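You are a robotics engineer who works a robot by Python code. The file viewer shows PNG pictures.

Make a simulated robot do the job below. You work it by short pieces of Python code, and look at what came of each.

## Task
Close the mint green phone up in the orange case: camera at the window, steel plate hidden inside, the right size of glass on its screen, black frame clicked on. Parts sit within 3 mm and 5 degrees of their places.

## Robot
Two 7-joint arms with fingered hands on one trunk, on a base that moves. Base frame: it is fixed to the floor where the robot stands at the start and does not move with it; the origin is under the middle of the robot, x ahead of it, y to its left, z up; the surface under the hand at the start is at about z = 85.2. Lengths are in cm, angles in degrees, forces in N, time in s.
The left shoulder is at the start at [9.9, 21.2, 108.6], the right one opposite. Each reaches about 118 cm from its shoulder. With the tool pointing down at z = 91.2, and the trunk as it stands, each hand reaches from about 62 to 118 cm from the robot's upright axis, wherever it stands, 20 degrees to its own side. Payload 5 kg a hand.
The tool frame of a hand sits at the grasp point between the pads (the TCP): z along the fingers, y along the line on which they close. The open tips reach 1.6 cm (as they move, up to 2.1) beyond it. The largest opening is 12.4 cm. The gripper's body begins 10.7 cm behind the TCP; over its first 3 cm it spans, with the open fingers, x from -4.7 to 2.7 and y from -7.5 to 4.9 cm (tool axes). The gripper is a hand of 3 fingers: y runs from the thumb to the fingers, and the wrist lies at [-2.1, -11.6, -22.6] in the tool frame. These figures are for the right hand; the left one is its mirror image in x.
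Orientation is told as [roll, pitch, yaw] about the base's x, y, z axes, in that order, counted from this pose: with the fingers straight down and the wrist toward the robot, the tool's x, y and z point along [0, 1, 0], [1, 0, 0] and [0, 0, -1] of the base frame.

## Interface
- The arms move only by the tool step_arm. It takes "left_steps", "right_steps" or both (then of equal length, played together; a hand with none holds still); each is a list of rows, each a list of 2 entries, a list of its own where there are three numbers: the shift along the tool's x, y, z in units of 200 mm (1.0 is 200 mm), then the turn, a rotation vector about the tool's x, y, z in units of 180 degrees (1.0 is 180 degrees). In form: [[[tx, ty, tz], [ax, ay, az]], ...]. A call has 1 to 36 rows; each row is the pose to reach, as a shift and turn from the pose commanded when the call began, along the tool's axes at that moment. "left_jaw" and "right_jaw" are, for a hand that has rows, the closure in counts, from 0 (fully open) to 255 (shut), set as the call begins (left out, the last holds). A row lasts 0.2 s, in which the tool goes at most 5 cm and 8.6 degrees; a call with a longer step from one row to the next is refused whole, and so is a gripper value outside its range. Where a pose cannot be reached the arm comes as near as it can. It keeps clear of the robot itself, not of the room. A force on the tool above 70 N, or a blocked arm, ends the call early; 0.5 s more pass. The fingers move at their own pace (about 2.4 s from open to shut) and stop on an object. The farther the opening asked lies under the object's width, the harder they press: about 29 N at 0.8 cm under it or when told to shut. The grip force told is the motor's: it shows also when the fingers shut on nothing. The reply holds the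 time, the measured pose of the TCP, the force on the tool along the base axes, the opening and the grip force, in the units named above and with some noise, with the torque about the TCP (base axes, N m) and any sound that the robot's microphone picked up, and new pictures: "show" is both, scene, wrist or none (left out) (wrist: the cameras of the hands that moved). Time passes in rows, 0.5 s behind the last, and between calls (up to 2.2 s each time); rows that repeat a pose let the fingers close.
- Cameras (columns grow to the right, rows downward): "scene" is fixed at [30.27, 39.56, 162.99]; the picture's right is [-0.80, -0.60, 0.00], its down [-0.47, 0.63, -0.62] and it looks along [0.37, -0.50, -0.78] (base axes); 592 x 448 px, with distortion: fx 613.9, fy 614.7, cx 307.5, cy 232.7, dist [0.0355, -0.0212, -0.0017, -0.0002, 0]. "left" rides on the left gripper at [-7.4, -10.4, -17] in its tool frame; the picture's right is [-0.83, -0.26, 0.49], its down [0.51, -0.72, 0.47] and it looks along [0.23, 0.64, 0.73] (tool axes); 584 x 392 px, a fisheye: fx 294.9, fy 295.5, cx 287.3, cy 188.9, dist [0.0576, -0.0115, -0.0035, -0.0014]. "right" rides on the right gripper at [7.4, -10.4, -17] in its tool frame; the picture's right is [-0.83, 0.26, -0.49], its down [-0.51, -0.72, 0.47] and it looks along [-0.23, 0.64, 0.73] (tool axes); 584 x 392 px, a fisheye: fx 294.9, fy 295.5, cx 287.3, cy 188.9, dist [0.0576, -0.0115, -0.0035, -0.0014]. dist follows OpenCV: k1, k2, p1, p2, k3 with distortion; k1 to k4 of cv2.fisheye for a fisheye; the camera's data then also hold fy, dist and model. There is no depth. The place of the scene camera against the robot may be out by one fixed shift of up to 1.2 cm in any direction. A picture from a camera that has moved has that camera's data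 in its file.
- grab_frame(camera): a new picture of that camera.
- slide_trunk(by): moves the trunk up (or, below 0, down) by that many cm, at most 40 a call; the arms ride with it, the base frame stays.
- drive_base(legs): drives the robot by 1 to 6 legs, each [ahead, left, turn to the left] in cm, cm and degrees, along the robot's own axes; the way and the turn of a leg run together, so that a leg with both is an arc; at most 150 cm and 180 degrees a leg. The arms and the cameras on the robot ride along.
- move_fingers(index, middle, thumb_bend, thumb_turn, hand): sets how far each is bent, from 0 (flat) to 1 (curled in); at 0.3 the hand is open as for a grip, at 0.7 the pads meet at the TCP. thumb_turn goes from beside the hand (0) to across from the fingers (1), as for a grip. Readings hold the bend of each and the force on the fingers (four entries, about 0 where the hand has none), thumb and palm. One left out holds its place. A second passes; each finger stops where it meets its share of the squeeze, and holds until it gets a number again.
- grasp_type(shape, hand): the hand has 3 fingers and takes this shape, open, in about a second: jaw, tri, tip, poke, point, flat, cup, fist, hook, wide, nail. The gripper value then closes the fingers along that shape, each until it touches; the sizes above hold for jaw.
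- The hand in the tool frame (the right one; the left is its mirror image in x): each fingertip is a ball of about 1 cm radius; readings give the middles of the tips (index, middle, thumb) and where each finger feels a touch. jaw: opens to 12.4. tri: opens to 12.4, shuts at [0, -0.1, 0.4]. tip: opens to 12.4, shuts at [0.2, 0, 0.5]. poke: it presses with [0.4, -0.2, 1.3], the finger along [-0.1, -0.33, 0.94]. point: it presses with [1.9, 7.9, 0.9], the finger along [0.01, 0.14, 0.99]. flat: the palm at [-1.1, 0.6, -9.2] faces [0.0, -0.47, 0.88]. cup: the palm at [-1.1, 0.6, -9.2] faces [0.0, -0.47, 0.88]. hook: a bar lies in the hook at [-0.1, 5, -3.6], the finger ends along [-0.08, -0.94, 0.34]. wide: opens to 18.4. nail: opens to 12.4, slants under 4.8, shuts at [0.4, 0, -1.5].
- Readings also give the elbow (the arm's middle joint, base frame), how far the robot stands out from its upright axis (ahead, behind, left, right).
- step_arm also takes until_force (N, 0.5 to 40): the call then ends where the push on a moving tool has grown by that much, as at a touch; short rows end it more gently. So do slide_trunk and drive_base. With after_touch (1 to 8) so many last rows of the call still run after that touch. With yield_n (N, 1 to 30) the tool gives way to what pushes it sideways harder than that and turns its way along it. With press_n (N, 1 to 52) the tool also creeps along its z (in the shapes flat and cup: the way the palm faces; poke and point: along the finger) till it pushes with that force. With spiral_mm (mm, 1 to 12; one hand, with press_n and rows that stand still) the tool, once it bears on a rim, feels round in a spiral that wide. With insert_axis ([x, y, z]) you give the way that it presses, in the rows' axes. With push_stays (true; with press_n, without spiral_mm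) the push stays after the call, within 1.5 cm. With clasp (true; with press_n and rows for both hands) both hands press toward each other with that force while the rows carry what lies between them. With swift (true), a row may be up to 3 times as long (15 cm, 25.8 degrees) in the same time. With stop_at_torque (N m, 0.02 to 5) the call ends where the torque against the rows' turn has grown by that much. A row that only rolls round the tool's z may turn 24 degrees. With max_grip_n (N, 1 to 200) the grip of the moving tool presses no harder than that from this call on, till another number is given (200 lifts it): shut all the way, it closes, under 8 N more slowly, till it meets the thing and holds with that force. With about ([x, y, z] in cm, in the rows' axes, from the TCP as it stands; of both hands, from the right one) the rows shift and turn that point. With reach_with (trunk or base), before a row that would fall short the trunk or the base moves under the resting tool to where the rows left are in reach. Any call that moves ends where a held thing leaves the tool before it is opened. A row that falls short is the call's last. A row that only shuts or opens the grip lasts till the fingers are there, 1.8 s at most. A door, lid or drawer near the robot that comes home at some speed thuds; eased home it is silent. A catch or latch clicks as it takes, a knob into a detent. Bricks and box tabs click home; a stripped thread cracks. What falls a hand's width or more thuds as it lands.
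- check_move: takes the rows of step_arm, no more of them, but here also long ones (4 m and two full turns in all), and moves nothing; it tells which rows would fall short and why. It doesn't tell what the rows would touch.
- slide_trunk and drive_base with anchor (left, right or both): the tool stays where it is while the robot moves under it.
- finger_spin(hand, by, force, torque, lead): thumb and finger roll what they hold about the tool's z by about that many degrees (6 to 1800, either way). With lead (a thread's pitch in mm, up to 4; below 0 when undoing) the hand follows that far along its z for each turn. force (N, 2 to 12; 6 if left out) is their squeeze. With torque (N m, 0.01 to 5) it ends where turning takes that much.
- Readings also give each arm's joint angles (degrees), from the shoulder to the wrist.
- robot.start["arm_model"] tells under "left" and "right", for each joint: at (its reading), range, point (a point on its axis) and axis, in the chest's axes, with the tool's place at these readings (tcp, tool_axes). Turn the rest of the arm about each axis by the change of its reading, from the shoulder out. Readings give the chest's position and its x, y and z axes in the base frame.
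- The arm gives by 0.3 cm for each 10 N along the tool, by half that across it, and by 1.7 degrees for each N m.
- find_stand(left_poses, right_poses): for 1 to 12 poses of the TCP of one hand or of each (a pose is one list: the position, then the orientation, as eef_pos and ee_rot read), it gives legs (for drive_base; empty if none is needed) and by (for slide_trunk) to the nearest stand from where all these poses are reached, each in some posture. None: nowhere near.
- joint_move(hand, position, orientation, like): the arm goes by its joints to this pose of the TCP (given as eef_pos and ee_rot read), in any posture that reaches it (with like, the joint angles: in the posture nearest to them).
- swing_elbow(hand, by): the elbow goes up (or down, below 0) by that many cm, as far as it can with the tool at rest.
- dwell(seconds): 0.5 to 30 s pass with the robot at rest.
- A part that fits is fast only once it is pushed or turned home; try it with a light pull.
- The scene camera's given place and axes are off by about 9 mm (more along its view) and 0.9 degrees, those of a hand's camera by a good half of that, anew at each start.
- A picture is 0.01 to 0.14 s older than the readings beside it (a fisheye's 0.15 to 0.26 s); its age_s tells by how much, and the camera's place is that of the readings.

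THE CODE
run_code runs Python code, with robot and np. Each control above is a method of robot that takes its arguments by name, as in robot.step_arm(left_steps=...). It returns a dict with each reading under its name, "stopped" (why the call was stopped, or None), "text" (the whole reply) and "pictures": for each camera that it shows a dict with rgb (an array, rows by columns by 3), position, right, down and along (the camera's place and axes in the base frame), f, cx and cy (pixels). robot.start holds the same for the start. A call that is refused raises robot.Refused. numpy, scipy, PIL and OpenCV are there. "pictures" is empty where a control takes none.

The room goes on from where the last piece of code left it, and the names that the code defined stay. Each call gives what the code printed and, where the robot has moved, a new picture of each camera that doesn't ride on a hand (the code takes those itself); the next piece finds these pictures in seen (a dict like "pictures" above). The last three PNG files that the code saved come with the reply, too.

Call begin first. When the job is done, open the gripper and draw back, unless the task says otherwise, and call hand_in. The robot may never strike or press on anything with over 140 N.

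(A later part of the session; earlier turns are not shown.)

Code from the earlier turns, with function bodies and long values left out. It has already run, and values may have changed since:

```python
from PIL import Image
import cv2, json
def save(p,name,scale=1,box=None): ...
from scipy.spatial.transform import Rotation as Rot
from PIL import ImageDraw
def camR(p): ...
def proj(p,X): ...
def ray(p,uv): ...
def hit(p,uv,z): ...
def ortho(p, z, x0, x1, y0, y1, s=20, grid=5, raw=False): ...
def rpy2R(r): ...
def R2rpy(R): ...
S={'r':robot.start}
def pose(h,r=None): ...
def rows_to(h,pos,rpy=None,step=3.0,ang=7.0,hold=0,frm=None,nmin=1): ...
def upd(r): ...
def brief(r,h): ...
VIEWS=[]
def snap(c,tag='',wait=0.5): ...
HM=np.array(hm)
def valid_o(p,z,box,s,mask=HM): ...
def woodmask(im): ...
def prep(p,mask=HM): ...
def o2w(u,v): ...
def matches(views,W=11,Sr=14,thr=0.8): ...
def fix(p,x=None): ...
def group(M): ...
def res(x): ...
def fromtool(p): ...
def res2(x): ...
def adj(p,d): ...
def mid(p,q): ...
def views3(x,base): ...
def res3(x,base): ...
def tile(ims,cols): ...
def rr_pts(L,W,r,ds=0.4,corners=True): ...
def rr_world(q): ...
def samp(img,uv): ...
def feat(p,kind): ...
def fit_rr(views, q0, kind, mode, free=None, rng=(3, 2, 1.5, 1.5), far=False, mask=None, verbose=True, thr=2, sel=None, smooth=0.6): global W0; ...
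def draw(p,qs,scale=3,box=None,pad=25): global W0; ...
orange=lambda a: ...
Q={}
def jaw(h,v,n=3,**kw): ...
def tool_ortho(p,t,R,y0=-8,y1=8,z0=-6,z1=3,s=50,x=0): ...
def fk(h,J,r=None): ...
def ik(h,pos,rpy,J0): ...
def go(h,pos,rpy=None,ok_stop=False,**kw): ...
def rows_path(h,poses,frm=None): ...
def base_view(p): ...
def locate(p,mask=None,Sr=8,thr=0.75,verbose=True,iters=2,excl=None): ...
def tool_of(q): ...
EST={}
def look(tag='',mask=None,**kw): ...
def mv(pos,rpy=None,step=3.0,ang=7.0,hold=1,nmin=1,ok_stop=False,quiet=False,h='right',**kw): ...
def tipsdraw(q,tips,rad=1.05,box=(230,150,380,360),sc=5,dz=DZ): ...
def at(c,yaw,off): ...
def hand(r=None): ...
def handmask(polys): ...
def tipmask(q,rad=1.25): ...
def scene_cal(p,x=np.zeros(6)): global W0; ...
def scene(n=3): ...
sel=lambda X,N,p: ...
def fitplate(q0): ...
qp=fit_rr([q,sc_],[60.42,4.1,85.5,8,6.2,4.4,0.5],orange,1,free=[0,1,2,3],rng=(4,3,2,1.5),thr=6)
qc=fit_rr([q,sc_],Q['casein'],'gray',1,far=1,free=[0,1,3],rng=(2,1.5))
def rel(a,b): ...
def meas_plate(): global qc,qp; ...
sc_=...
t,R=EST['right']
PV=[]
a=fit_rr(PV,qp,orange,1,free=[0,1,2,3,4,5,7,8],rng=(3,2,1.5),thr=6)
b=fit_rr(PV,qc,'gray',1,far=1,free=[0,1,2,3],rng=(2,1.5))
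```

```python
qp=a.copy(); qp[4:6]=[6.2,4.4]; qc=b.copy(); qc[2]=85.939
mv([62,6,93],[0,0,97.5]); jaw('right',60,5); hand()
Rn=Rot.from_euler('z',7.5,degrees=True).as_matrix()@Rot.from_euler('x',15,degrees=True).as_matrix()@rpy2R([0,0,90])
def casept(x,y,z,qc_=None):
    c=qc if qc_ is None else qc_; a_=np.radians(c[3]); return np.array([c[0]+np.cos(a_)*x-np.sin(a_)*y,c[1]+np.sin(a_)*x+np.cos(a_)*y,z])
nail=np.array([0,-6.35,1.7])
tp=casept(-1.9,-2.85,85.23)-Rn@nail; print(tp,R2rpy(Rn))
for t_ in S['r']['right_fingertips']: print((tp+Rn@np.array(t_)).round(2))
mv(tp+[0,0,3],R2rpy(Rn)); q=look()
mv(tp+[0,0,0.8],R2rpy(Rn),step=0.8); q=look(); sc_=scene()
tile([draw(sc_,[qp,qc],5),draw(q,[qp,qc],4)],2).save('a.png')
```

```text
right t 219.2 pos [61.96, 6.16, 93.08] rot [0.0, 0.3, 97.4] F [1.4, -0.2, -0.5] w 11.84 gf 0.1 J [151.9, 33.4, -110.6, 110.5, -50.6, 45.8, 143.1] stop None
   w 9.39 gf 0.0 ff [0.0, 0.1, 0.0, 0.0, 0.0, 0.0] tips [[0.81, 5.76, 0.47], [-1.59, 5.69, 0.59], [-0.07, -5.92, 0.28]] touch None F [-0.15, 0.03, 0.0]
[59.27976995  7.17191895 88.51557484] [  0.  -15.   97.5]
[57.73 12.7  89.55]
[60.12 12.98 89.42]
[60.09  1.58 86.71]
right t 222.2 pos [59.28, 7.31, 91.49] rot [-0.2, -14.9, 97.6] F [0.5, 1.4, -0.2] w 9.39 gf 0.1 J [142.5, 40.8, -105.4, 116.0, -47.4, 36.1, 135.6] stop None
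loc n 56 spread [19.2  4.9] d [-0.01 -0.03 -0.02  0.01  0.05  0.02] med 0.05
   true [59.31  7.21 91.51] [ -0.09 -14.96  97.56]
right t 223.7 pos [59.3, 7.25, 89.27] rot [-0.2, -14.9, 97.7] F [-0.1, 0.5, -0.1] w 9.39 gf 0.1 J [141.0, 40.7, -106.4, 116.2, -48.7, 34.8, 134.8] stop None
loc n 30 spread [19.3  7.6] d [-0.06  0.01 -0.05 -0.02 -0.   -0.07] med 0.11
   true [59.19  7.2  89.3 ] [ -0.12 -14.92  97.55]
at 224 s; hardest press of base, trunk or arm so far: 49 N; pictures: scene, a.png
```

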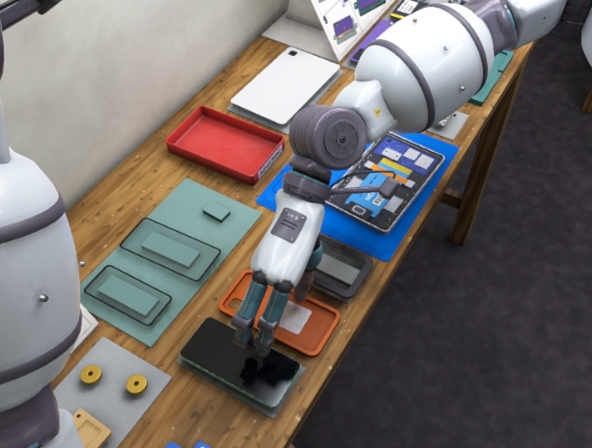

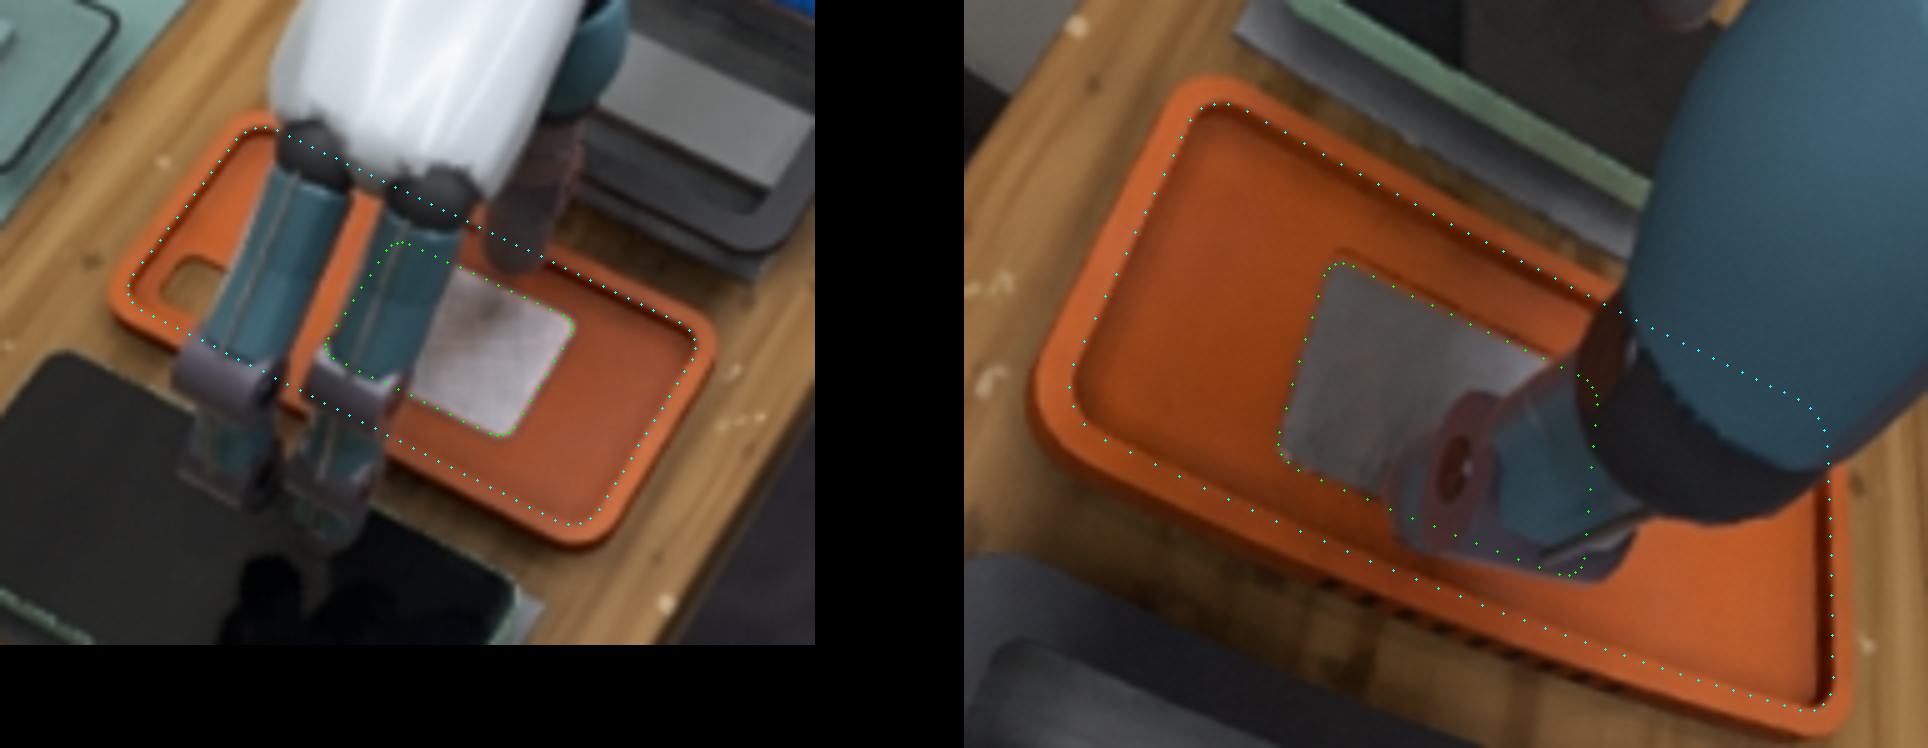

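```python
r=mv(tp-[0,0,0.5],R2rpy(Rn),step=0.06,hold=0,until_force=2.0,ok_stop=True)
q=look(); hand()
def touch_case(k):
    t,R=EST['right']; tc=S['r'].get('right_touch')
    if not tc or tc[k] is None: return None
    X=t+R@np.array(tc[k]); return np.r_[rel(np.r_[X,0],qc)[:2],X[2]].round(2)
print(touch_case(2))
def meas2():
    global qp,qc
    q=look(); s_=scene()
    m=Image.fromarray(HM.copy()); ImageDraw.Draw(m).polygon([(255,305),(262,285),(285,268),(318,250),(330,330),(255,345)],fill=0); q['mask']=np.array(m)
    nf=lambda X,N,p:(X[:,0]<59.3) if p['cam']=='scene' else np.ones(len(X),bool)
    qp=fit_rr([q,s_],qp,orange,1,free=[0,1,3],rng=(3,2,1.5),thr=6,sel=nf,verbose=False)
    qc=fit_rr([q,s_],qc,'gray',1,far=1,free=[0,1,3],rng=(2,1.5),verbose=False)
    print('plate',qp[:4].round(2),'case',qc[:4].round(2),'rel',rel(qp,qc).round(2)); return q,s_
q,sc_=meas2()
tile([draw(sc_,[qp,qc],5),draw(q,[qp,qc],4)],2).save('a.png')
```

```text
right t 228.3 pos [59.44, 7.42, 88.47] rot [-0.2, -14.8, 97.6] F [-0.4, -0.5, -0.5] w 9.39 gf 0.1 J [140.3, 40.4, -106.7, 116.0, -49.1, 34.3, 134.5] stop stopped in row 18 (right hand): the force on the tool changed by as much as was asked; the commanded pose now lies on the row's line, as far along as the tool got
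loc n 23 spread [19.8  8.4] d [-0.05  0.03 -0.04  0.01  0.06 -0.07] med 0.07
   true [59.37  7.36 88.37] [ -0.11 -14.91  97.58]
   w 9.39 gf 0.1 ff [0.0, 0.1, 0.0, 0.0, 0.2, 0.0] tips [[0.81, 5.76, 0.47], [-1.59, 5.69, 0.59], [0.04, -5.79, 0.22]] touch None F [-0.15, -0.37, 0.21]
None
loc n 23 spread [19.6  9.2] d [-0.06 -0.01 -0.03  0.01  0.08 -0.09] med 0.09
   true [59.35  7.32 88.38] [ -0.09 -14.91  97.55]
plate [60.42  4.26 85.48  7.92] case [61.56  4.64 85.94  7.39] rel [-1.18 -0.22  0.52]
at 229 s; hardest press of base, trunk or arm so far: 49 N; pictures: scene, a.png
```

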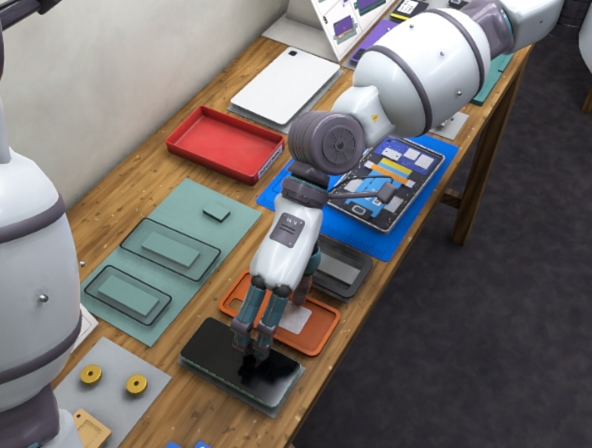

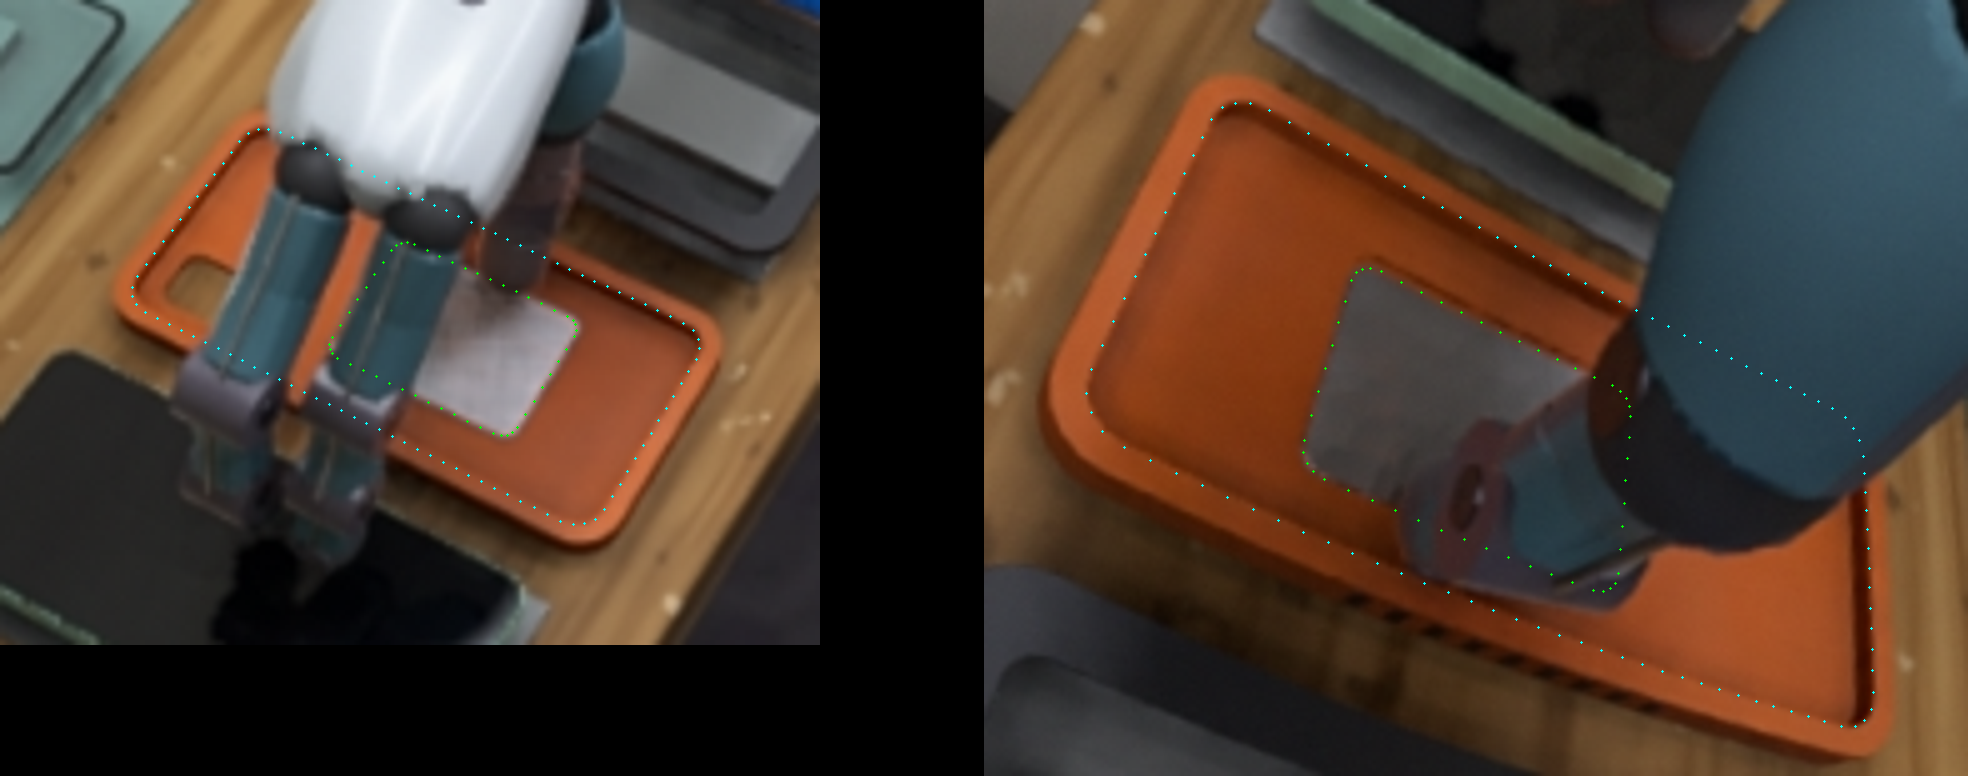

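```python
t,R=EST['right']; mv(t+[0,0,-0.07],None,nmin=2,hold=3); hand(); print(touch_case(2))
for k in range(5):
    t,R=EST['right']; dz=-0.04 if S['r']['right_finger forces'][4]<0.6 else (0.03 if S['r']['right_finger forces'][4]>3 else 0)
    mv(t+[-0.02,0.15,dz],None,nmin=1,hold=3,quiet=True); hand(); q,sc_=meas2(); print('touch',touch_case(2))
    if rel(qp,qc)[1]>-0.07: break
tile([draw(sc_,[qp,qc],5),draw(q,[qp,qc],4)],2).save('a.png')
```

```text
right t 230.4 pos [59.24, 7.32, 88.31] rot [-0.2, -14.7, 97.6] F [0.6, 0.6, 2.2] w 9.38 gf 0.1 J [140.4, 40.4, -106.8, 116.1, -49.2, 34.3, 134.6] stop None
   w 9.38 gf 0.1 ff [0.0, 0.0, 0.0, 0.0, 2.0, 0.0] tips [[0.81, 5.76, 0.47], [-1.59, 5.69, 0.59], [-0.14, -5.79, 0.29]] touch [None, None, [0.39, -6.62, 1.36]] F [0.44, 0.55, 1.66]
[-2.22 -3.11 85.29]
   w 9.4 gf 0.1 ff [0.0, 0.0, 0.0, 0.1, 1.4, 0.1] tips [[0.81, 5.76, 0.47], [-1.59, 5.69, 0.59], [0.0, -5.92, 0.3]] touch [None, None, [0.47, -6.72, 1.38]] F [0.63, -0.07, 1.67]
loc n 23 spread [19.4  9.2] d [-0.03  0.04 -0.01  0.03  0.06 -0.04] med 0.11
   true [59.28  7.35 88.35] [ -0.14 -14.81  97.58]
plate [60.39  4.24 85.48  8.05] case [61.54  4.61 85.94  7.34] rel [-1.19 -0.23  0.71]
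touch [-2.28 -3.07 85.25]
   w 9.58 gf 0.1 ff [0.1, 0.1, 0.1, 0.1, 1.7, 0.0] tips [[0.81, 5.76, 0.47], [-1.59, 5.69, 0.59], [0.08, -5.81, 0.38]] touch [None, None, [0.6, -6.56, 1.49]] F [-0.13, -0.26, 1.34]
loc n 22 spread [19.4  8.5] d [ 0.02 -0.01 -0.06 -0.04  0.01 -0.05] med 0.09
   true [59.26  7.48 88.39] [ -0.02 -14.7   97.45]
plate [60.41  4.26 85.48  7.61] case [61.56  4.63 85.94  7.33] rel [-1.19 -0.22  0.27]
touch [-2.49 -2.9  85.33]
   w 9.33 gf 0.2 ff [0.1, 0.0, 0.1, 0.0, 0.0, 0.0] tips [[0.81, 5.76, 0.47], [-1.59, 5.69, 0.59], [-0.04, -5.8, 0.28]] touch None F [0.09, 0.55, 0.07]
loc n 21 spread [19.5  7.6] d [-0.09 -0.   -0.03 -0.05 -0.03  0.04] med 0.07
   true [59.29  7.64 88.37] [ -0.08 -15.02  97.58]
plate [60.44  4.27 85.48  8.08] case [61.58  4.61 85.94  7.39] rel [-1.17 -0.2   0.69]
touch None
   w 9.64 gf 0.1 ff [0.1, 0.1, 0.0, 0.1, 2.6, 0.1] tips [[0.81, 5.76, 0.47], [-1.59, 5.69, 0.59], [-0.04, -5.82, 0.46]] touch [None, None, [0.41, -6.59, 1.52]] F [0.79, -0.03, 2.32]
loc n 20 spread [19.   7.7] d [-0.06 -0.09 -0.01 -0.03 -0.01  0.08] med 0.07
   true [59.25  7.68 88.38] [ -0.08 -14.67  97.62]
plate [60.45  4.25 85.48  7.65] case [61.58  4.61 85.94  7.32] rel [-1.17 -0.22  0.32]
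touch [-2.4  -2.68 85.35]
   w 9.4 gf 0.1 ff [0.0, 0.0, 0.0, 0.0, 2.0, 0.0] tips [[0.81, 5.76, 0.47], [-1.59, 5.69, 0.59], [-0.04, -5.94, 0.28]] touch [None, None, [0.53, -6.59, 1.35]] F [0.93, -1.09, 2.19]
loc n 20 spread [19.4  7.6] d [ 0.   -0.02 -0.02 -0.03 -0.01 -0.  ] med 0.13
   true [59.19  7.91 88.3 ] [ -0.08 -14.77  97.59]
plate [60.42  4.25 85.48  7.79] case [61.57  4.62 85.94  7.36] rel [-1.18 -0.22  0.43]
touch [-2.3  -2.36 85.26]
at 238 s; hardest press of base, trunk or arm so far: 49 N; pictures: scene
```

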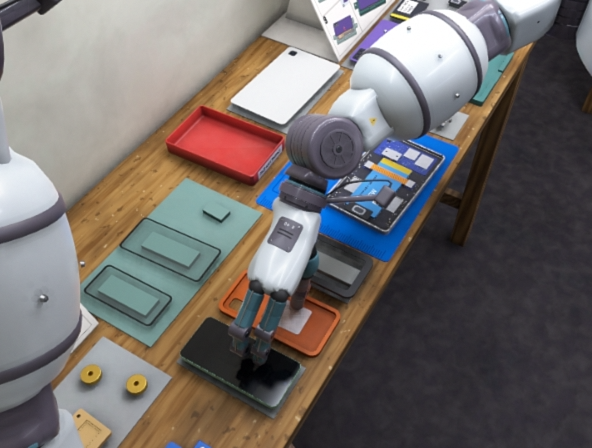

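```python
for k in range(4):
    t,R=EST['right']; dz=-0.04 if S['r']['right_finger forces'][4]<0.6 else (0.03 if S['r']['right_finger forces'][4]>3 else 0)
    mv(t+[-0.02,0.13,dz],None,nmin=1,hold=3,quiet=True); hand(); q,sc_=meas2(); print('touch',touch_case(2))
    if rel(qp,qc)[1]>-0.08: break
tile([draw(sc_,[qp,qc],5),draw(q,[qp,qc],4)],2).save('a.png')
```

```text
w 9.55 gf 0.0 ff [0.0, 0.0, 0.0, 0.0, 2.3, 0.1] tips [[0.81, 5.76, 0.47], [-1.59, 5.69, 0.59], [0.0, -5.78, 0.49]] touch [None, None, [0.29, -6.61, 1.39]] F [-0.3, 0.14, 2.72]
loc n 15 spread [18.7  5.6] d [ 0.05  0.03 -0.03 -0.01 -0.01 -0.  ] med 0.05
   true [59.19  8.15 88.34] [ -0.07 -14.68  97.5 ]
plate [60.44  4.29 85.48  8.05] case [61.56  4.66 85.94  7.3 ] rel [-1.16 -0.22  0.75]
touch [-2.15 -2.33 85.34]
   w 9.54 gf 0.0 ff [0.0, 0.0, 0.0, 0.0, 0.8, 0.0] tips [[0.81, 5.76, 0.47], [-1.59, 5.69, 0.59], [-0.13, -5.8, 0.45]] touch [None, None, [0.4, -6.62, 1.4]] F [-0.2, -0.55, 1.1]
loc n 16 spread [19.7  5.7] d [ 0.01  0.03 -0.05 -0.01  0.06 -0.01] med 0.06
   true [59.19  8.28 88.39] [ -0.12 -14.79  97.51]
plate [60.42  4.34 85.48  7.84] case [61.56  4.65 85.94  7.12] rel [-1.17 -0.17  0.71]
touch [-2.25 -2.08 85.29]
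   w 9.42 gf 0.1 ff [0.1, 0.0, 0.0, 0.0, 2.2, 0.0] tips [[0.81, 5.76, 0.47], [-1.59, 5.69, 0.59], [-0.04, -5.92, 0.25]] touch [None, None, [0.5, -6.55, 1.36]] F [0.14, -0.58, 2.43]
loc n 17 spread [18.4  5.6] d [-0.01 -0.07 -0.03 -0.03  0.03 -0.01] med 0.07
   true [59.26  8.33 88.39] [ -0.06 -14.71  97.65]
plate [60.42  4.28 85.48  6.92] case [61.57  4.62 85.94  7.18] rel [-1.18 -0.2  -0.26]
touch [-2.22 -1.96 85.42]
   w 9.31 gf 0.0 ff [0.0, 0.0, 0.0, 0.0, 1.4, 0.1] tips [[0.81, 5.76, 0.47], [-1.59, 5.69, 0.59], [-0.08, -5.84, 0.29]] touch [None, None, [0.5, -6.55, 1.44]] F [0.29, -0.49, 2.42]
loc n 23 spread [19.2  5. ] d [-0.01  0.01 -0.04 -0.02 -0.05  0.05] med 0.11
   true [59.16  8.58 88.38] [ -0.1  -14.77  97.59]
plate [60.37  4.43 85.48  6.58] case [61.53  4.69 85.94  7.03] rel [-1.19 -0.12 -0.45]
touch [-2.28 -1.79 85.4 ]
at 244 s; hardest press of base, trunk or arm so far: 49 N; pictures: scene
```

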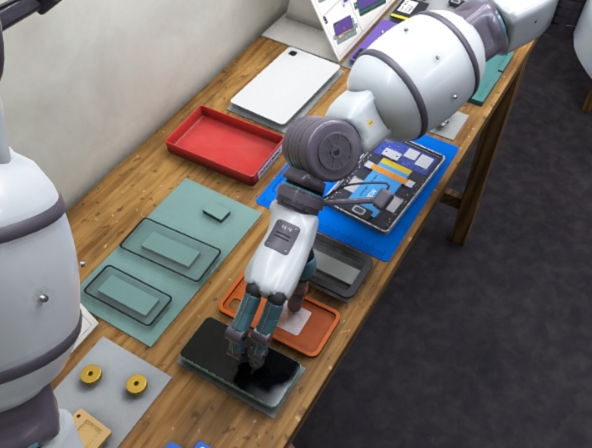

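```python
t,R=EST['right']; mv(t+[0,0,2.5],step=0.8); mv([62,4,93],[0,0,98]); jaw('right',0,4)
def inspect_plate():
    global qp,qc
    PV=[]
    for pos,y in [([64,-2,91],98),([63,12,92],110),([68,8,91],135)]:
        mv([pos[0],pos[1],max(pos[2],EST['right'][0][2])],[0,0,y],quiet=True); mv(pos,[0,0,y],quiet=True); PV.append(look())
    a=fit_rr(PV,qp,orange,1,free=[0,1,2,3,4,5,7,8],rng=(3,2,1.5),thr=6)
    b=fit_rr(PV,qc,'gray',1,far=1,free=[0,1,2,3],rng=(2,1.5)); print(rel(a,b))
    qp=a.copy(); qp[4:6]=[6.2,4.4]; qc=b.copy(); qc[2]=85.939
    return PV
PV=inspect_plate()
tile([ortho(v,85.45,55,66,0,9,60,grid=0) for v in PV],3).save('plate2.png')
```

```text
right t 245.6 pos [59.13, 8.55, 90.75] rot [-0.1, -14.9, 97.4] F [-0.4, -0.3, -0.4] w 9.71 gf 0.1 J [142.1, 39.2, -105.9, 115.8, -48.4, 34.6, 136.6] stop None
right t 246.8 pos [62.13, 3.96, 92.96] rot [0.2, -0.2, 97.8] F [-0.6, -0.3, 0.1] w 9.71 gf 0.0 J [151.0, 36.2, -110.0, 111.2, -50.5, 47.3, 141.0] stop None
loc n 86 spread [17.3 12. ] d [-0.04  0.02 -0.06 -0.06 -0.07  0.  ] med 0.09
   true [63.97 -1.93 90.76] [ 0.11 -0.14 97.79]
loc n 54 spread [16.1  1.2] d [ 0.   -0.09 -0.01 -0.04 -0.01 -0.01] med 0.05
   true [62.86 11.74 92.1 ] [  0.06   0.08 109.95]
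loc n 14 spread [9.7 9.8] d [-0.06 -0.11 -0.07 -0.06  0.01  0.02] med 0.2
   true [68.07  8.05 90.94] [  0.22  -0.1  135.09]
[60.347  4.44  85.435  7.443  6.162  4.384  0.5   -0.754  0.036] n 162 med 0.104
[61.516  4.697 85.882  7.062 15.659  7.302  0.899  0.     0.   ] n 152 med 0.103
[-1.19168379 -0.11178694  0.38022523]
at 256 s; hardest press of base, trunk or arm so far: 49 N; pictures: scene, plate2.png
```

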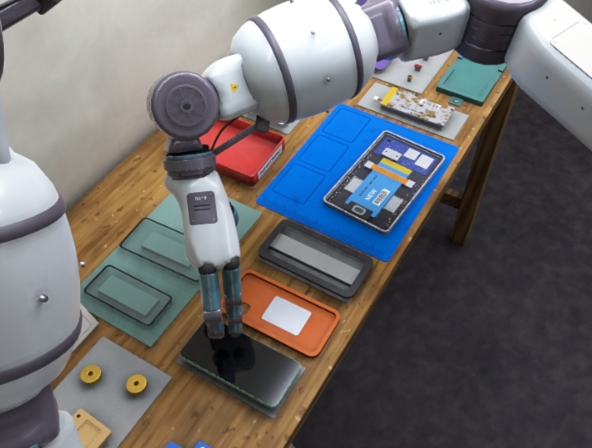

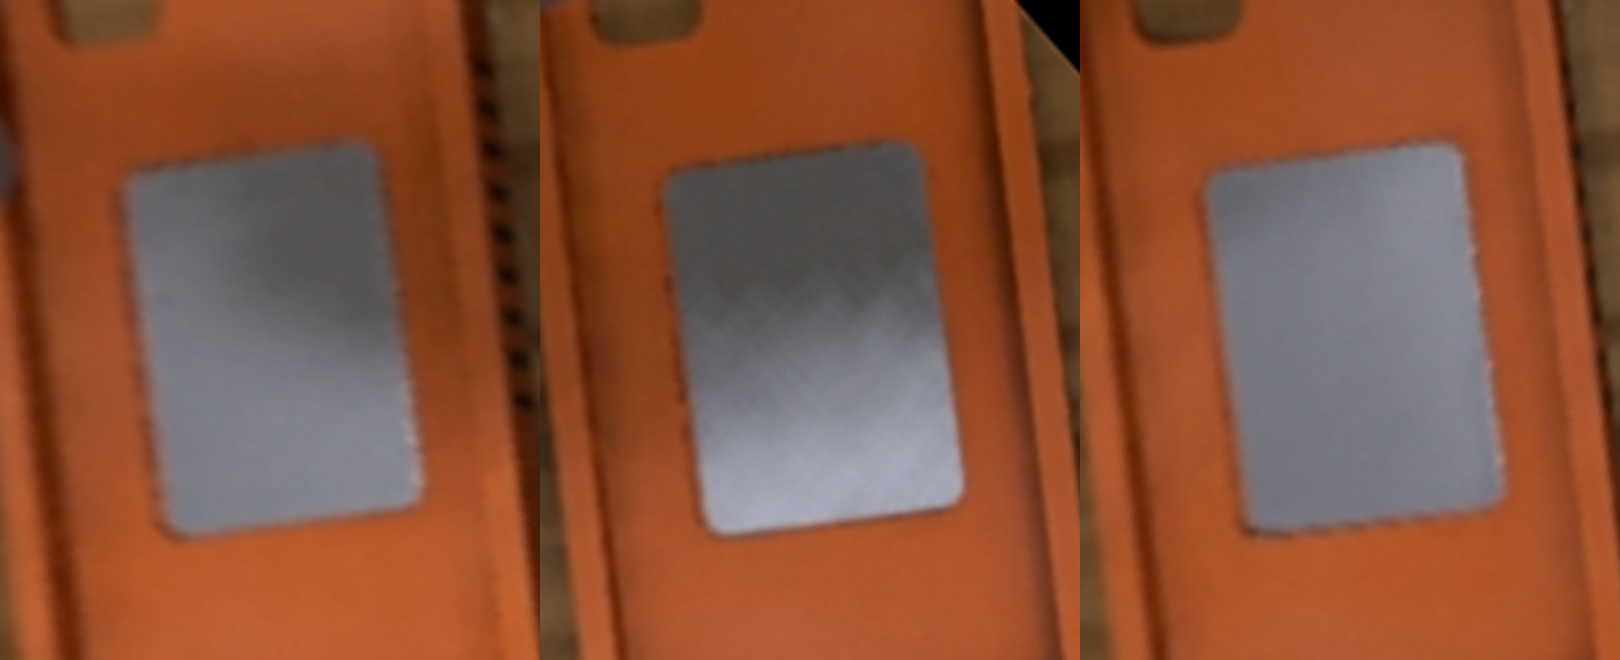

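```python
mv([62,6,93],[0,0,97.2],quiet=True); jaw('right',60,5)
Rn=Rot.from_euler('z',7.1,degrees=True).as_matrix()@Rot.from_euler('x',15,degrees=True).as_matrix()@rpy2R([0,0,90])
nail=np.array([0.45,-6.6,1.4])
tp=casept(-1.3,-2.85,85.27)-Rn@nail
mv(tp+[0,0,3],R2rpy(Rn),quiet=True); q=look()
mv(tp+[0,0,0.4],R2rpy(Rn),step=0.8,quiet=True); q=look()
r=mv(tp-[0,0,0.4],R2rpy(Rn),step=0.06,hold=0,until_force=2.5,ok_stop=True); q=look(); hand()
t,R=EST['right']; mv(t+[0,0,-0.08],None,nmin=1,hold=3); hand(); print(touch_case(2))
t,R=EST['right']; mv(t+[-0.11,0.9,0],None,step=0.5,hold=2); hand(); q,sc_=meas2(); print(touch_case(2))
t,R=EST['right']; mv(t+[0,0,2.5],step=0.8,quiet=True); mv([62,4,93],[0,0,98],quiet=True); jaw('right',0,4)
PV=inspect_plate()
tile([ortho(v,85.45,55,66,0,9,60,grid=0) for v in PV],3).save('plate3.png')
```

```text
loc n 62 spread [19.2  4.8] d [-0.05 -0.04 -0.11 -0.05  0.02  0.03] med 0.06
   true [60.29  7.75 91.37] [ -0.09 -15.11  97.03]
loc n 23 spread [19.2  7.4] d [-0.04  0.01 -0.02 -0.01  0.02 -0.03] med 0.04
   true [60.33  7.74 88.61] [ -0.12 -15.1   97.03]
right t 265.4 pos [60.3, 7.83, 88.47] rot [-0.1, -15.0, 97.1] F [0.2, -0.1, 0.6] w 9.67 gf 0.0 J [138.2, 39.7, -105.5, 114.4, -50.3, 34.7, 134.9] stop stopped in row 9 (right hand): the force on the tool changed by as much as was asked; the commanded pose now lies on the row's line, as far along as the tool got
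loc n 25 spread [19.6  7.4] d [ 0.03  0.04 -0.06 -0.03 -0.03  0.01] med 0.05
   true [60.29  7.8  88.41] [ -0.1  -15.06  97.03]
   w 9.67 gf 0.0 ff [0.1, 0.1, 0.0, 0.0, 0.5, 0.0] tips [[0.85, 5.69, 0.46], [-1.6, 5.69, 0.51], [0.01, -5.88, 0.38]] touch [None, None, [0.55, -6.64, 1.48]] F [0.29, 0.03, 0.88]
right t 267.1 pos [60.38, 7.81, 88.41] rot [-0.1, -14.9, 97.0] F [-0.2, 0.2, 2.2] w 9.68 gf 0.0 J [138.2, 39.6, -105.6, 114.2, -50.4, 34.7, 135.0] stop None
   w 9.68 gf 0.0 ff [0.1, 0.0, 0.0, 0.0, 2.4, 0.0] tips [[0.85, 5.69, 0.46], [-1.6, 5.69, 0.51], [0.01, -5.76, 0.54]] touch [None, None, [0.6, -6.51, 1.49]] F [-0.06, 0.58, 1.8]
[-1.43 -2.66 85.2 ]
right t 268.3 pos [60.33, 8.81, 88.4] rot [-0.1, -14.9, 97.1] F [0.2, -0.4, 2.1] w 9.73 gf 0.0 J [138.4, 38.6, -105.8, 114.2, -50.7, 34.0, 135.8] stop None
   w 9.73 gf 0.0 ff [0.0, 0.0, 0.1, 0.0, 2.7, 0.0] tips [[0.85, 5.69, 0.46], [-1.6, 5.69, 0.51], [-0.02, -5.86, 0.4]] touch [None, None, [0.53, -6.68, 1.56]] F [0.2, -0.3, 1.38]
loc n 30 spread [17.6  5. ] d [ 0.01 -0.04  0.01  0.01  0.02  0.03] med 0.11
   true [60.24  8.68 88.35] [ -0.08 -14.87  97.18]
plate [60.37  4.57 85.44  6.57] case [61.56  4.72 85.94  7.16] rel [-1.2  -0.   -0.59]
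[-1.31 -1.88 85.19]
loc n 86 spread [17.6 12. ] d [-0.03 -0.07 -0.08  0.02  0.04 -0.01] med 0.09
   true [64.   -2.03 90.9 ] [ 0.07 -0.16 98.11]
loc n 56 spread [15.8  1.2] d [-0.02 -0.05 -0.09 -0.05  0.02  0.04] med 0.05
   true [63.08 11.9  92.07] [  0.25   0.02 110.  ]
loc n 13 spread [9.9 9.9] d [-0.05 -0.08 -0.13 -0.09 -0.03  0.07] med 0.17
   true [68.02  7.98 90.88] [  0.01   0.13 135.14]
[60.294  4.602 85.418  7.114  6.158  4.381  0.5    0.265 -0.218] n 162 med 0.115
[61.511  4.734 85.928  7.111 15.659  7.302  0.899  0.     0.   ] n 153 med 0.203
[-1.22381677  0.02010236  0.00330029]
at 287 s; hardest press of base, trunk or arm so far: 49 N; pictures: scene, plate3.png
```

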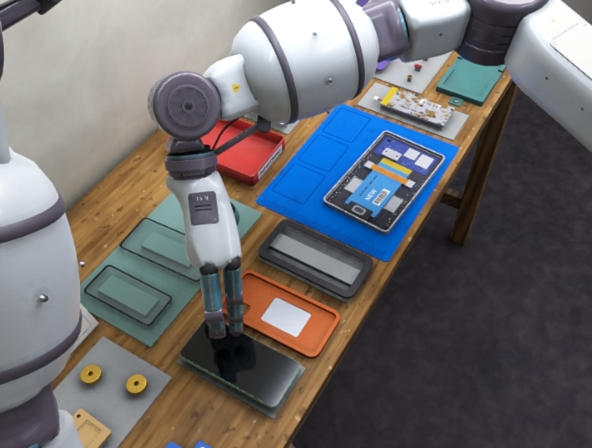

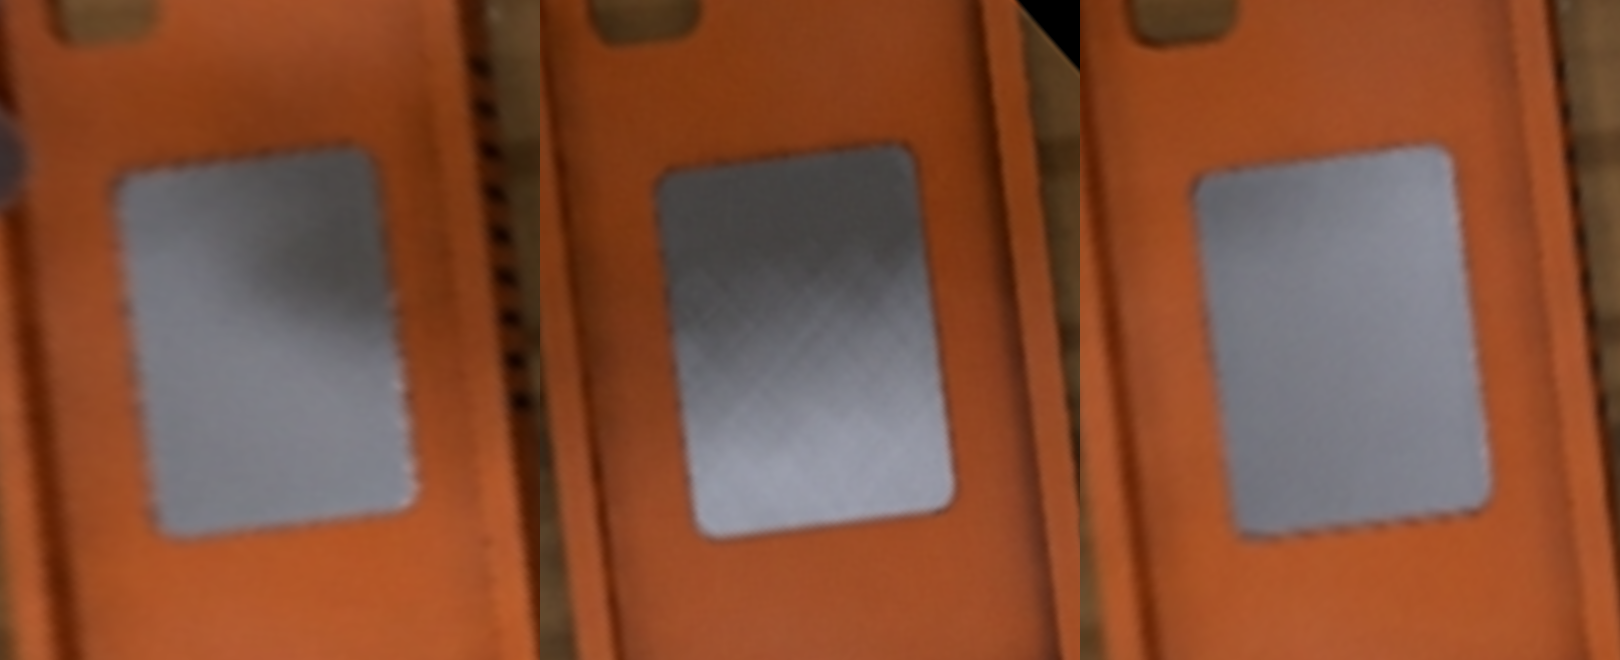

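```python
Q['casein']=qc.copy()
green=lambda a:200*(a[...,1]-a[...,0])/(a[...,0]+a[...,1]+1)
side=[v for v in [locate(VIEWS[i],verbose=False) for i in range(len(VIEWS)) if VIEWS[i]['cam']=='right' and VIEWS[i]['tool'][0][2]<85.0 and VIEWS[i]['tool'][0][0]>72 and VIEWS[i]['tool'][0][0]<75]]
v=side[0]
# vertical rectification of the phone's right side wall
c=Q['screen']; a_=np.radians(c[3]); ex=np.array([np.cos(a_),np.sin(a_),0]); ey=np.array([-np.sin(a_),np.cos(a_),0])
xs=np.linspace(-9,9,900); zs=np.linspace(88,85,300); XX,ZZ=np.meshgrid(xs,zs)
X=np.array([c[0],c[1],0])+XX[...,None]*ex-3.55*ey+ZZ[...,None]*np.array([0,0,1])
uv=proj(v,X).astype(np.float32); im=cv2.remap(v['rgb'],uv[...,0],uv[...,1],cv2.INTER_CUBIC); Image.fromarray(im).save('side.png')
pr=im[:,300:600].mean(1)
for z,rgb in list(zip(zs,pr))[50:210:8]: print(round(z,2),rgb.round(0))
mv([63,-2,96],[0,0,140],quiet=True)
mv([63,-2,96],[0,0,210],quiet=True,ang=8)
mv([63,0,96],[0,0,277],ang=8); print(S['r']['right_elbow'])
print(robot.check_move(right_steps=rows_path('right',[([60.5,14.3,94],rpy2R([0,0,277])),([60.5,14.3,87],rpy2R([0,0,277]))]))['text'])
```

```text
87.5 [10. 11. 15.]
87.42 [ 7. 11. 12.]
87.34 [17. 25. 23.]
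87.26 [49. 62. 56.]
87.18 [ 90. 109.  98.]
87.1 [112. 134. 120.]
87.02 [109. 131. 114.]
86.94 [101. 123. 105.]
86.86 [ 98. 119. 101.]
86.78 [ 97. 119. 100.]
86.7 [ 97. 118. 100.]
86.62 [ 98. 119. 101.]
86.54 [ 98. 118. 101.]
86.45 [ 91. 108.  94.]
86.37 [70. 82. 72.]
86.29 [45. 52. 46.]
86.21 [32. 36. 33.]
86.13 [32. 34. 34.]
86.05 [35. 37. 38.]
85.97 [38. 40. 41.]
right t 295.5 pos [62.98, 0.29, 96.01] rot [0.2, 0.1, -83.1] F [-0.2, 0.4, 0.9] w 11.72 gf 0.1 J [155.1, 15.2, -108.5, 107.6, -73.8, 109.1, -13.1] stop None
[51.74, -30.65, 130.03]
every row is in reach
right fingertips at the last pose, as now bent (base frame): [[62.1, 7.5, 86.7], [59.7, 7.0, 86.6], [59.6, 21.5, 86.9]]
at 295 s; hardest press of base, trunk or arm so far: 49 N; pictures: scene, side.png
```

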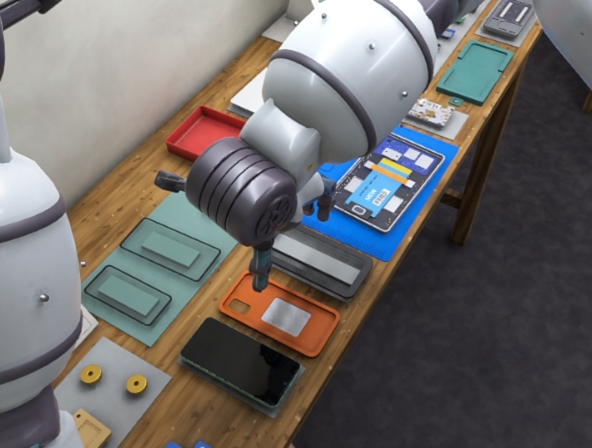

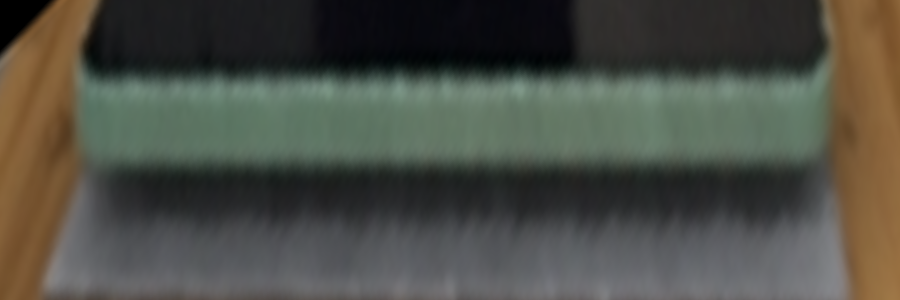

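```python
jaw('right',86,5,max_grip_n=15); hand()
Rg=rpy2R([0,0,277.05])@Rot.from_euler('x',-1.2,degrees=True).as_matrix()
cph=np.array([60.54,14.345,86.93]); tp=cph-Rg@np.array([-0.1,0,0.45])
for t_ in S['r']['right_fingertips']: print((tp+Rg@np.array(t_)).round(2))
mv(tp+[0,0,7],R2rpy(Rg)); print(S['r']['right_elbow'],S['r']['left_elbow'],S['r']['stands out']); q=look()
mv(tp+[0,0,2],R2rpy(Rg),step=1.2); q=look(); q['mask']=tipmask(q)
fit_rr([q],Q['screen'],'gray',1,free=[0,1,3],rng=(2,1.5))
save(q,'ph0.png',2)
```

```text
w 8.26 gf 0.1 ff [0.0, 0.0, 0.0, 0.0, 0.0, 0.1] tips [[0.79, 5.0, 0.51], [-1.5, 5.08, 0.49], [-0.03, -5.15, 0.43]] touch None F [-0.07, 0.11, -0.06]
[62.04  9.49 86.97]
[59.77  9.13 87.  ]
[59.98 19.46 86.84]
right t 301.2 pos [60.59, 14.45, 94.6] rot [0.2, -0.7, -83.2] F [0.4, 0.0, 0.6] w 8.26 gf 0.0 J [152.0, -1.5, -105.2, 95.2, -69.8, 110.8, -7.6] stop None
[53.33, -16.65, 128.01] [52.06, 44.32, 104.07] [93.8, 29.8, 53.7, 28.0]
loc n 142 spread [14.  10.1] d [-0.04 -0.1  -0.03  0.01 -0.17  0.15] med 0.09
   true [60.8  14.34 94.53] [  0.35  -0.72 -83.02]
right t 303.3 pos [60.46, 14.44, 89.43] rot [0.0, -1.4, -83.2] F [-0.4, -0.6, -0.4] w 8.26 gf 0.0 J [145.6, -1.7, -104.9, 96.1, -74.6, 111.6, -4.5] stop None
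loc n 105 spread [12.7 10.3] d [-0.02 -0.13  0.01  0.01 -0.14  0.11] med 0.18
   true [60.61 14.32 89.37] [  0.16  -1.45 -83.1 ]
[60.385 14.398 87.206  6.981 15.296  6.926  0.742  0.     0.   ] n 50 med 0.142
at 304 s; hardest press of base, trunk or arm so far: 49 N; pictures: scene, ph0.png
```

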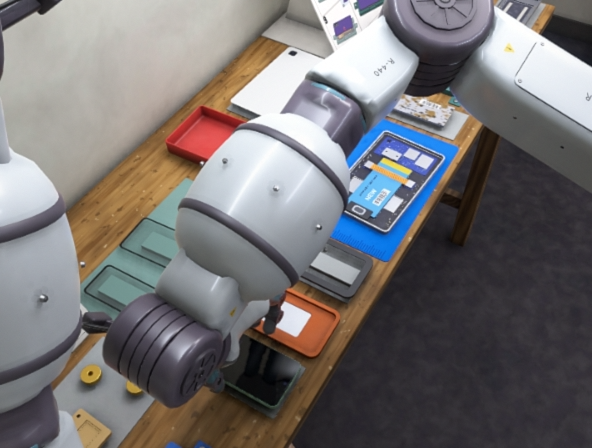

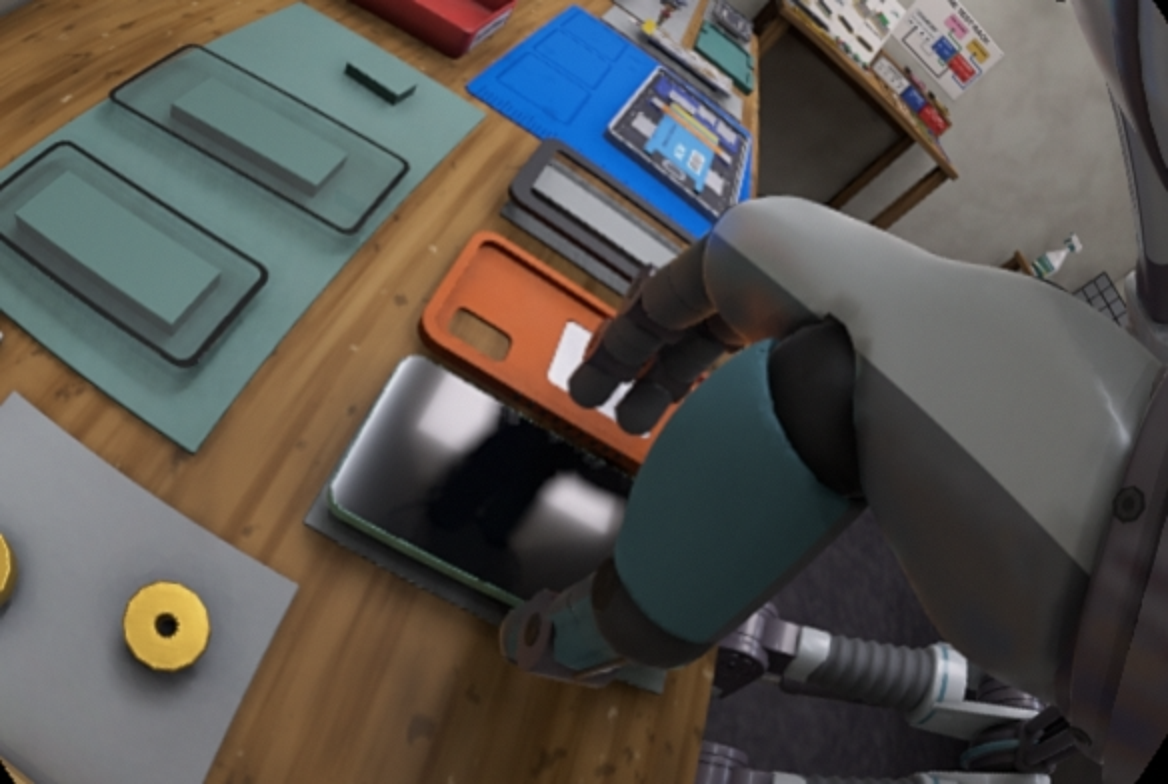

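```python
mv(tp+[0,0,0.5],R2rpy(Rg),step=0.4,until_force=3); q=look()
mv(tp,R2rpy(Rg),step=0.15,until_force=3); q=look(); hand()
r=jaw('right',255,10,max_grip_n=15); hand(); q=look(); hand()
t,R=EST['right']
for k in range(3):
    tc=S['r']['right_touch'][k]
    print(k,(t+R@np.array(S['r']['right_fingertips'][k])).round(2),None if tc is None else (t+R@np.array(tc)).round(2))
save(q,'ph1.png',2)
```

```text
right t 305.5 pos [60.54, 14.44, 87.82] rot [-0.2, -1.1, -82.8] F [0.3, 0.1, -1.0] w 8.26 gf 0.1 J [144.5, -1.7, -105.5, 96.2, -75.7, 110.7, -4.7] stop None
loc n 61 spread [12.4  9.6] d [-0.   -0.02  0.13  0.04 -0.05  0.11] med 0.16
   true [60.65 14.43 87.93] [ -0.14  -1.04 -82.6 ]
right t 307.2 pos [60.35, 14.72, 87.35] rot [0.0, -1.4, -83.2] F [-0.5, 0.5, -1.1] w 8.26 gf 0.1 J [142.5, -1.8, -104.5, 96.1, -77.0, 112.2, -3.4] stop None
loc n 60 spread [12.1 10.1] d [ 0.03 -0.16  0.09  0.   -0.07  0.05] med 0.22
   true [60.5  14.5  87.42] [  0.09  -1.46 -83.14]
   w 8.26 gf 0.0 ff [0.0, 0.0, 0.1, 0.0, 0.0, 0.1] tips [[0.79, 5.0, 0.51], [-1.5, 5.08, 0.49], [-0.03, -5.15, 0.43]] touch None F [0.02, -0.26, -0.23]
   w 6.55 gf 15.1 ff [9.3, 5.6, 0.0, 0.0, 14.8, 0.0] tips [[0.96, 4.31, 0.54], [-1.59, 4.27, 0.5], [0.0, -4.37, 0.29]] touch [[0.86, 3.59, 0.49], [-1.48, 3.54, 0.48], [-0.01, -3.59, 0.37]] F [-0.03, -0.27, 0.03]
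loc n 60 spread [12.1 10.1] d [ 0.04 -0.15  0.08 -0.01 -0.05  0.06] med 0.23
   true [60.51 14.5  87.39] [  0.07  -1.47 -83.13]
   w 6.55 gf 15.2 ff [9.4, 5.6, 0.0, 0.1, 14.8, 0.0] tips [[0.96, 4.31, 0.54], [-1.59, 4.27, 0.5], [0.0, -4.37, 0.29]] touch [[0.95, 3.61, 0.51], [-1.52, 3.61, 0.5], [0.03, -3.62, 0.46]] F [0.4, -0.3, 0.24]
0 [61.98 10.32 86.96] [61.89 11.02 86.97]
1 [59.45 10.06 87.  ] [59.44 10.72 86.98]
2 [59.99 18.83 86.99] [60.11 18.09 86.84]
at 311 s; hardest press of base, trunk or arm so far: 49 N; pictures: scene, ph1.png
```

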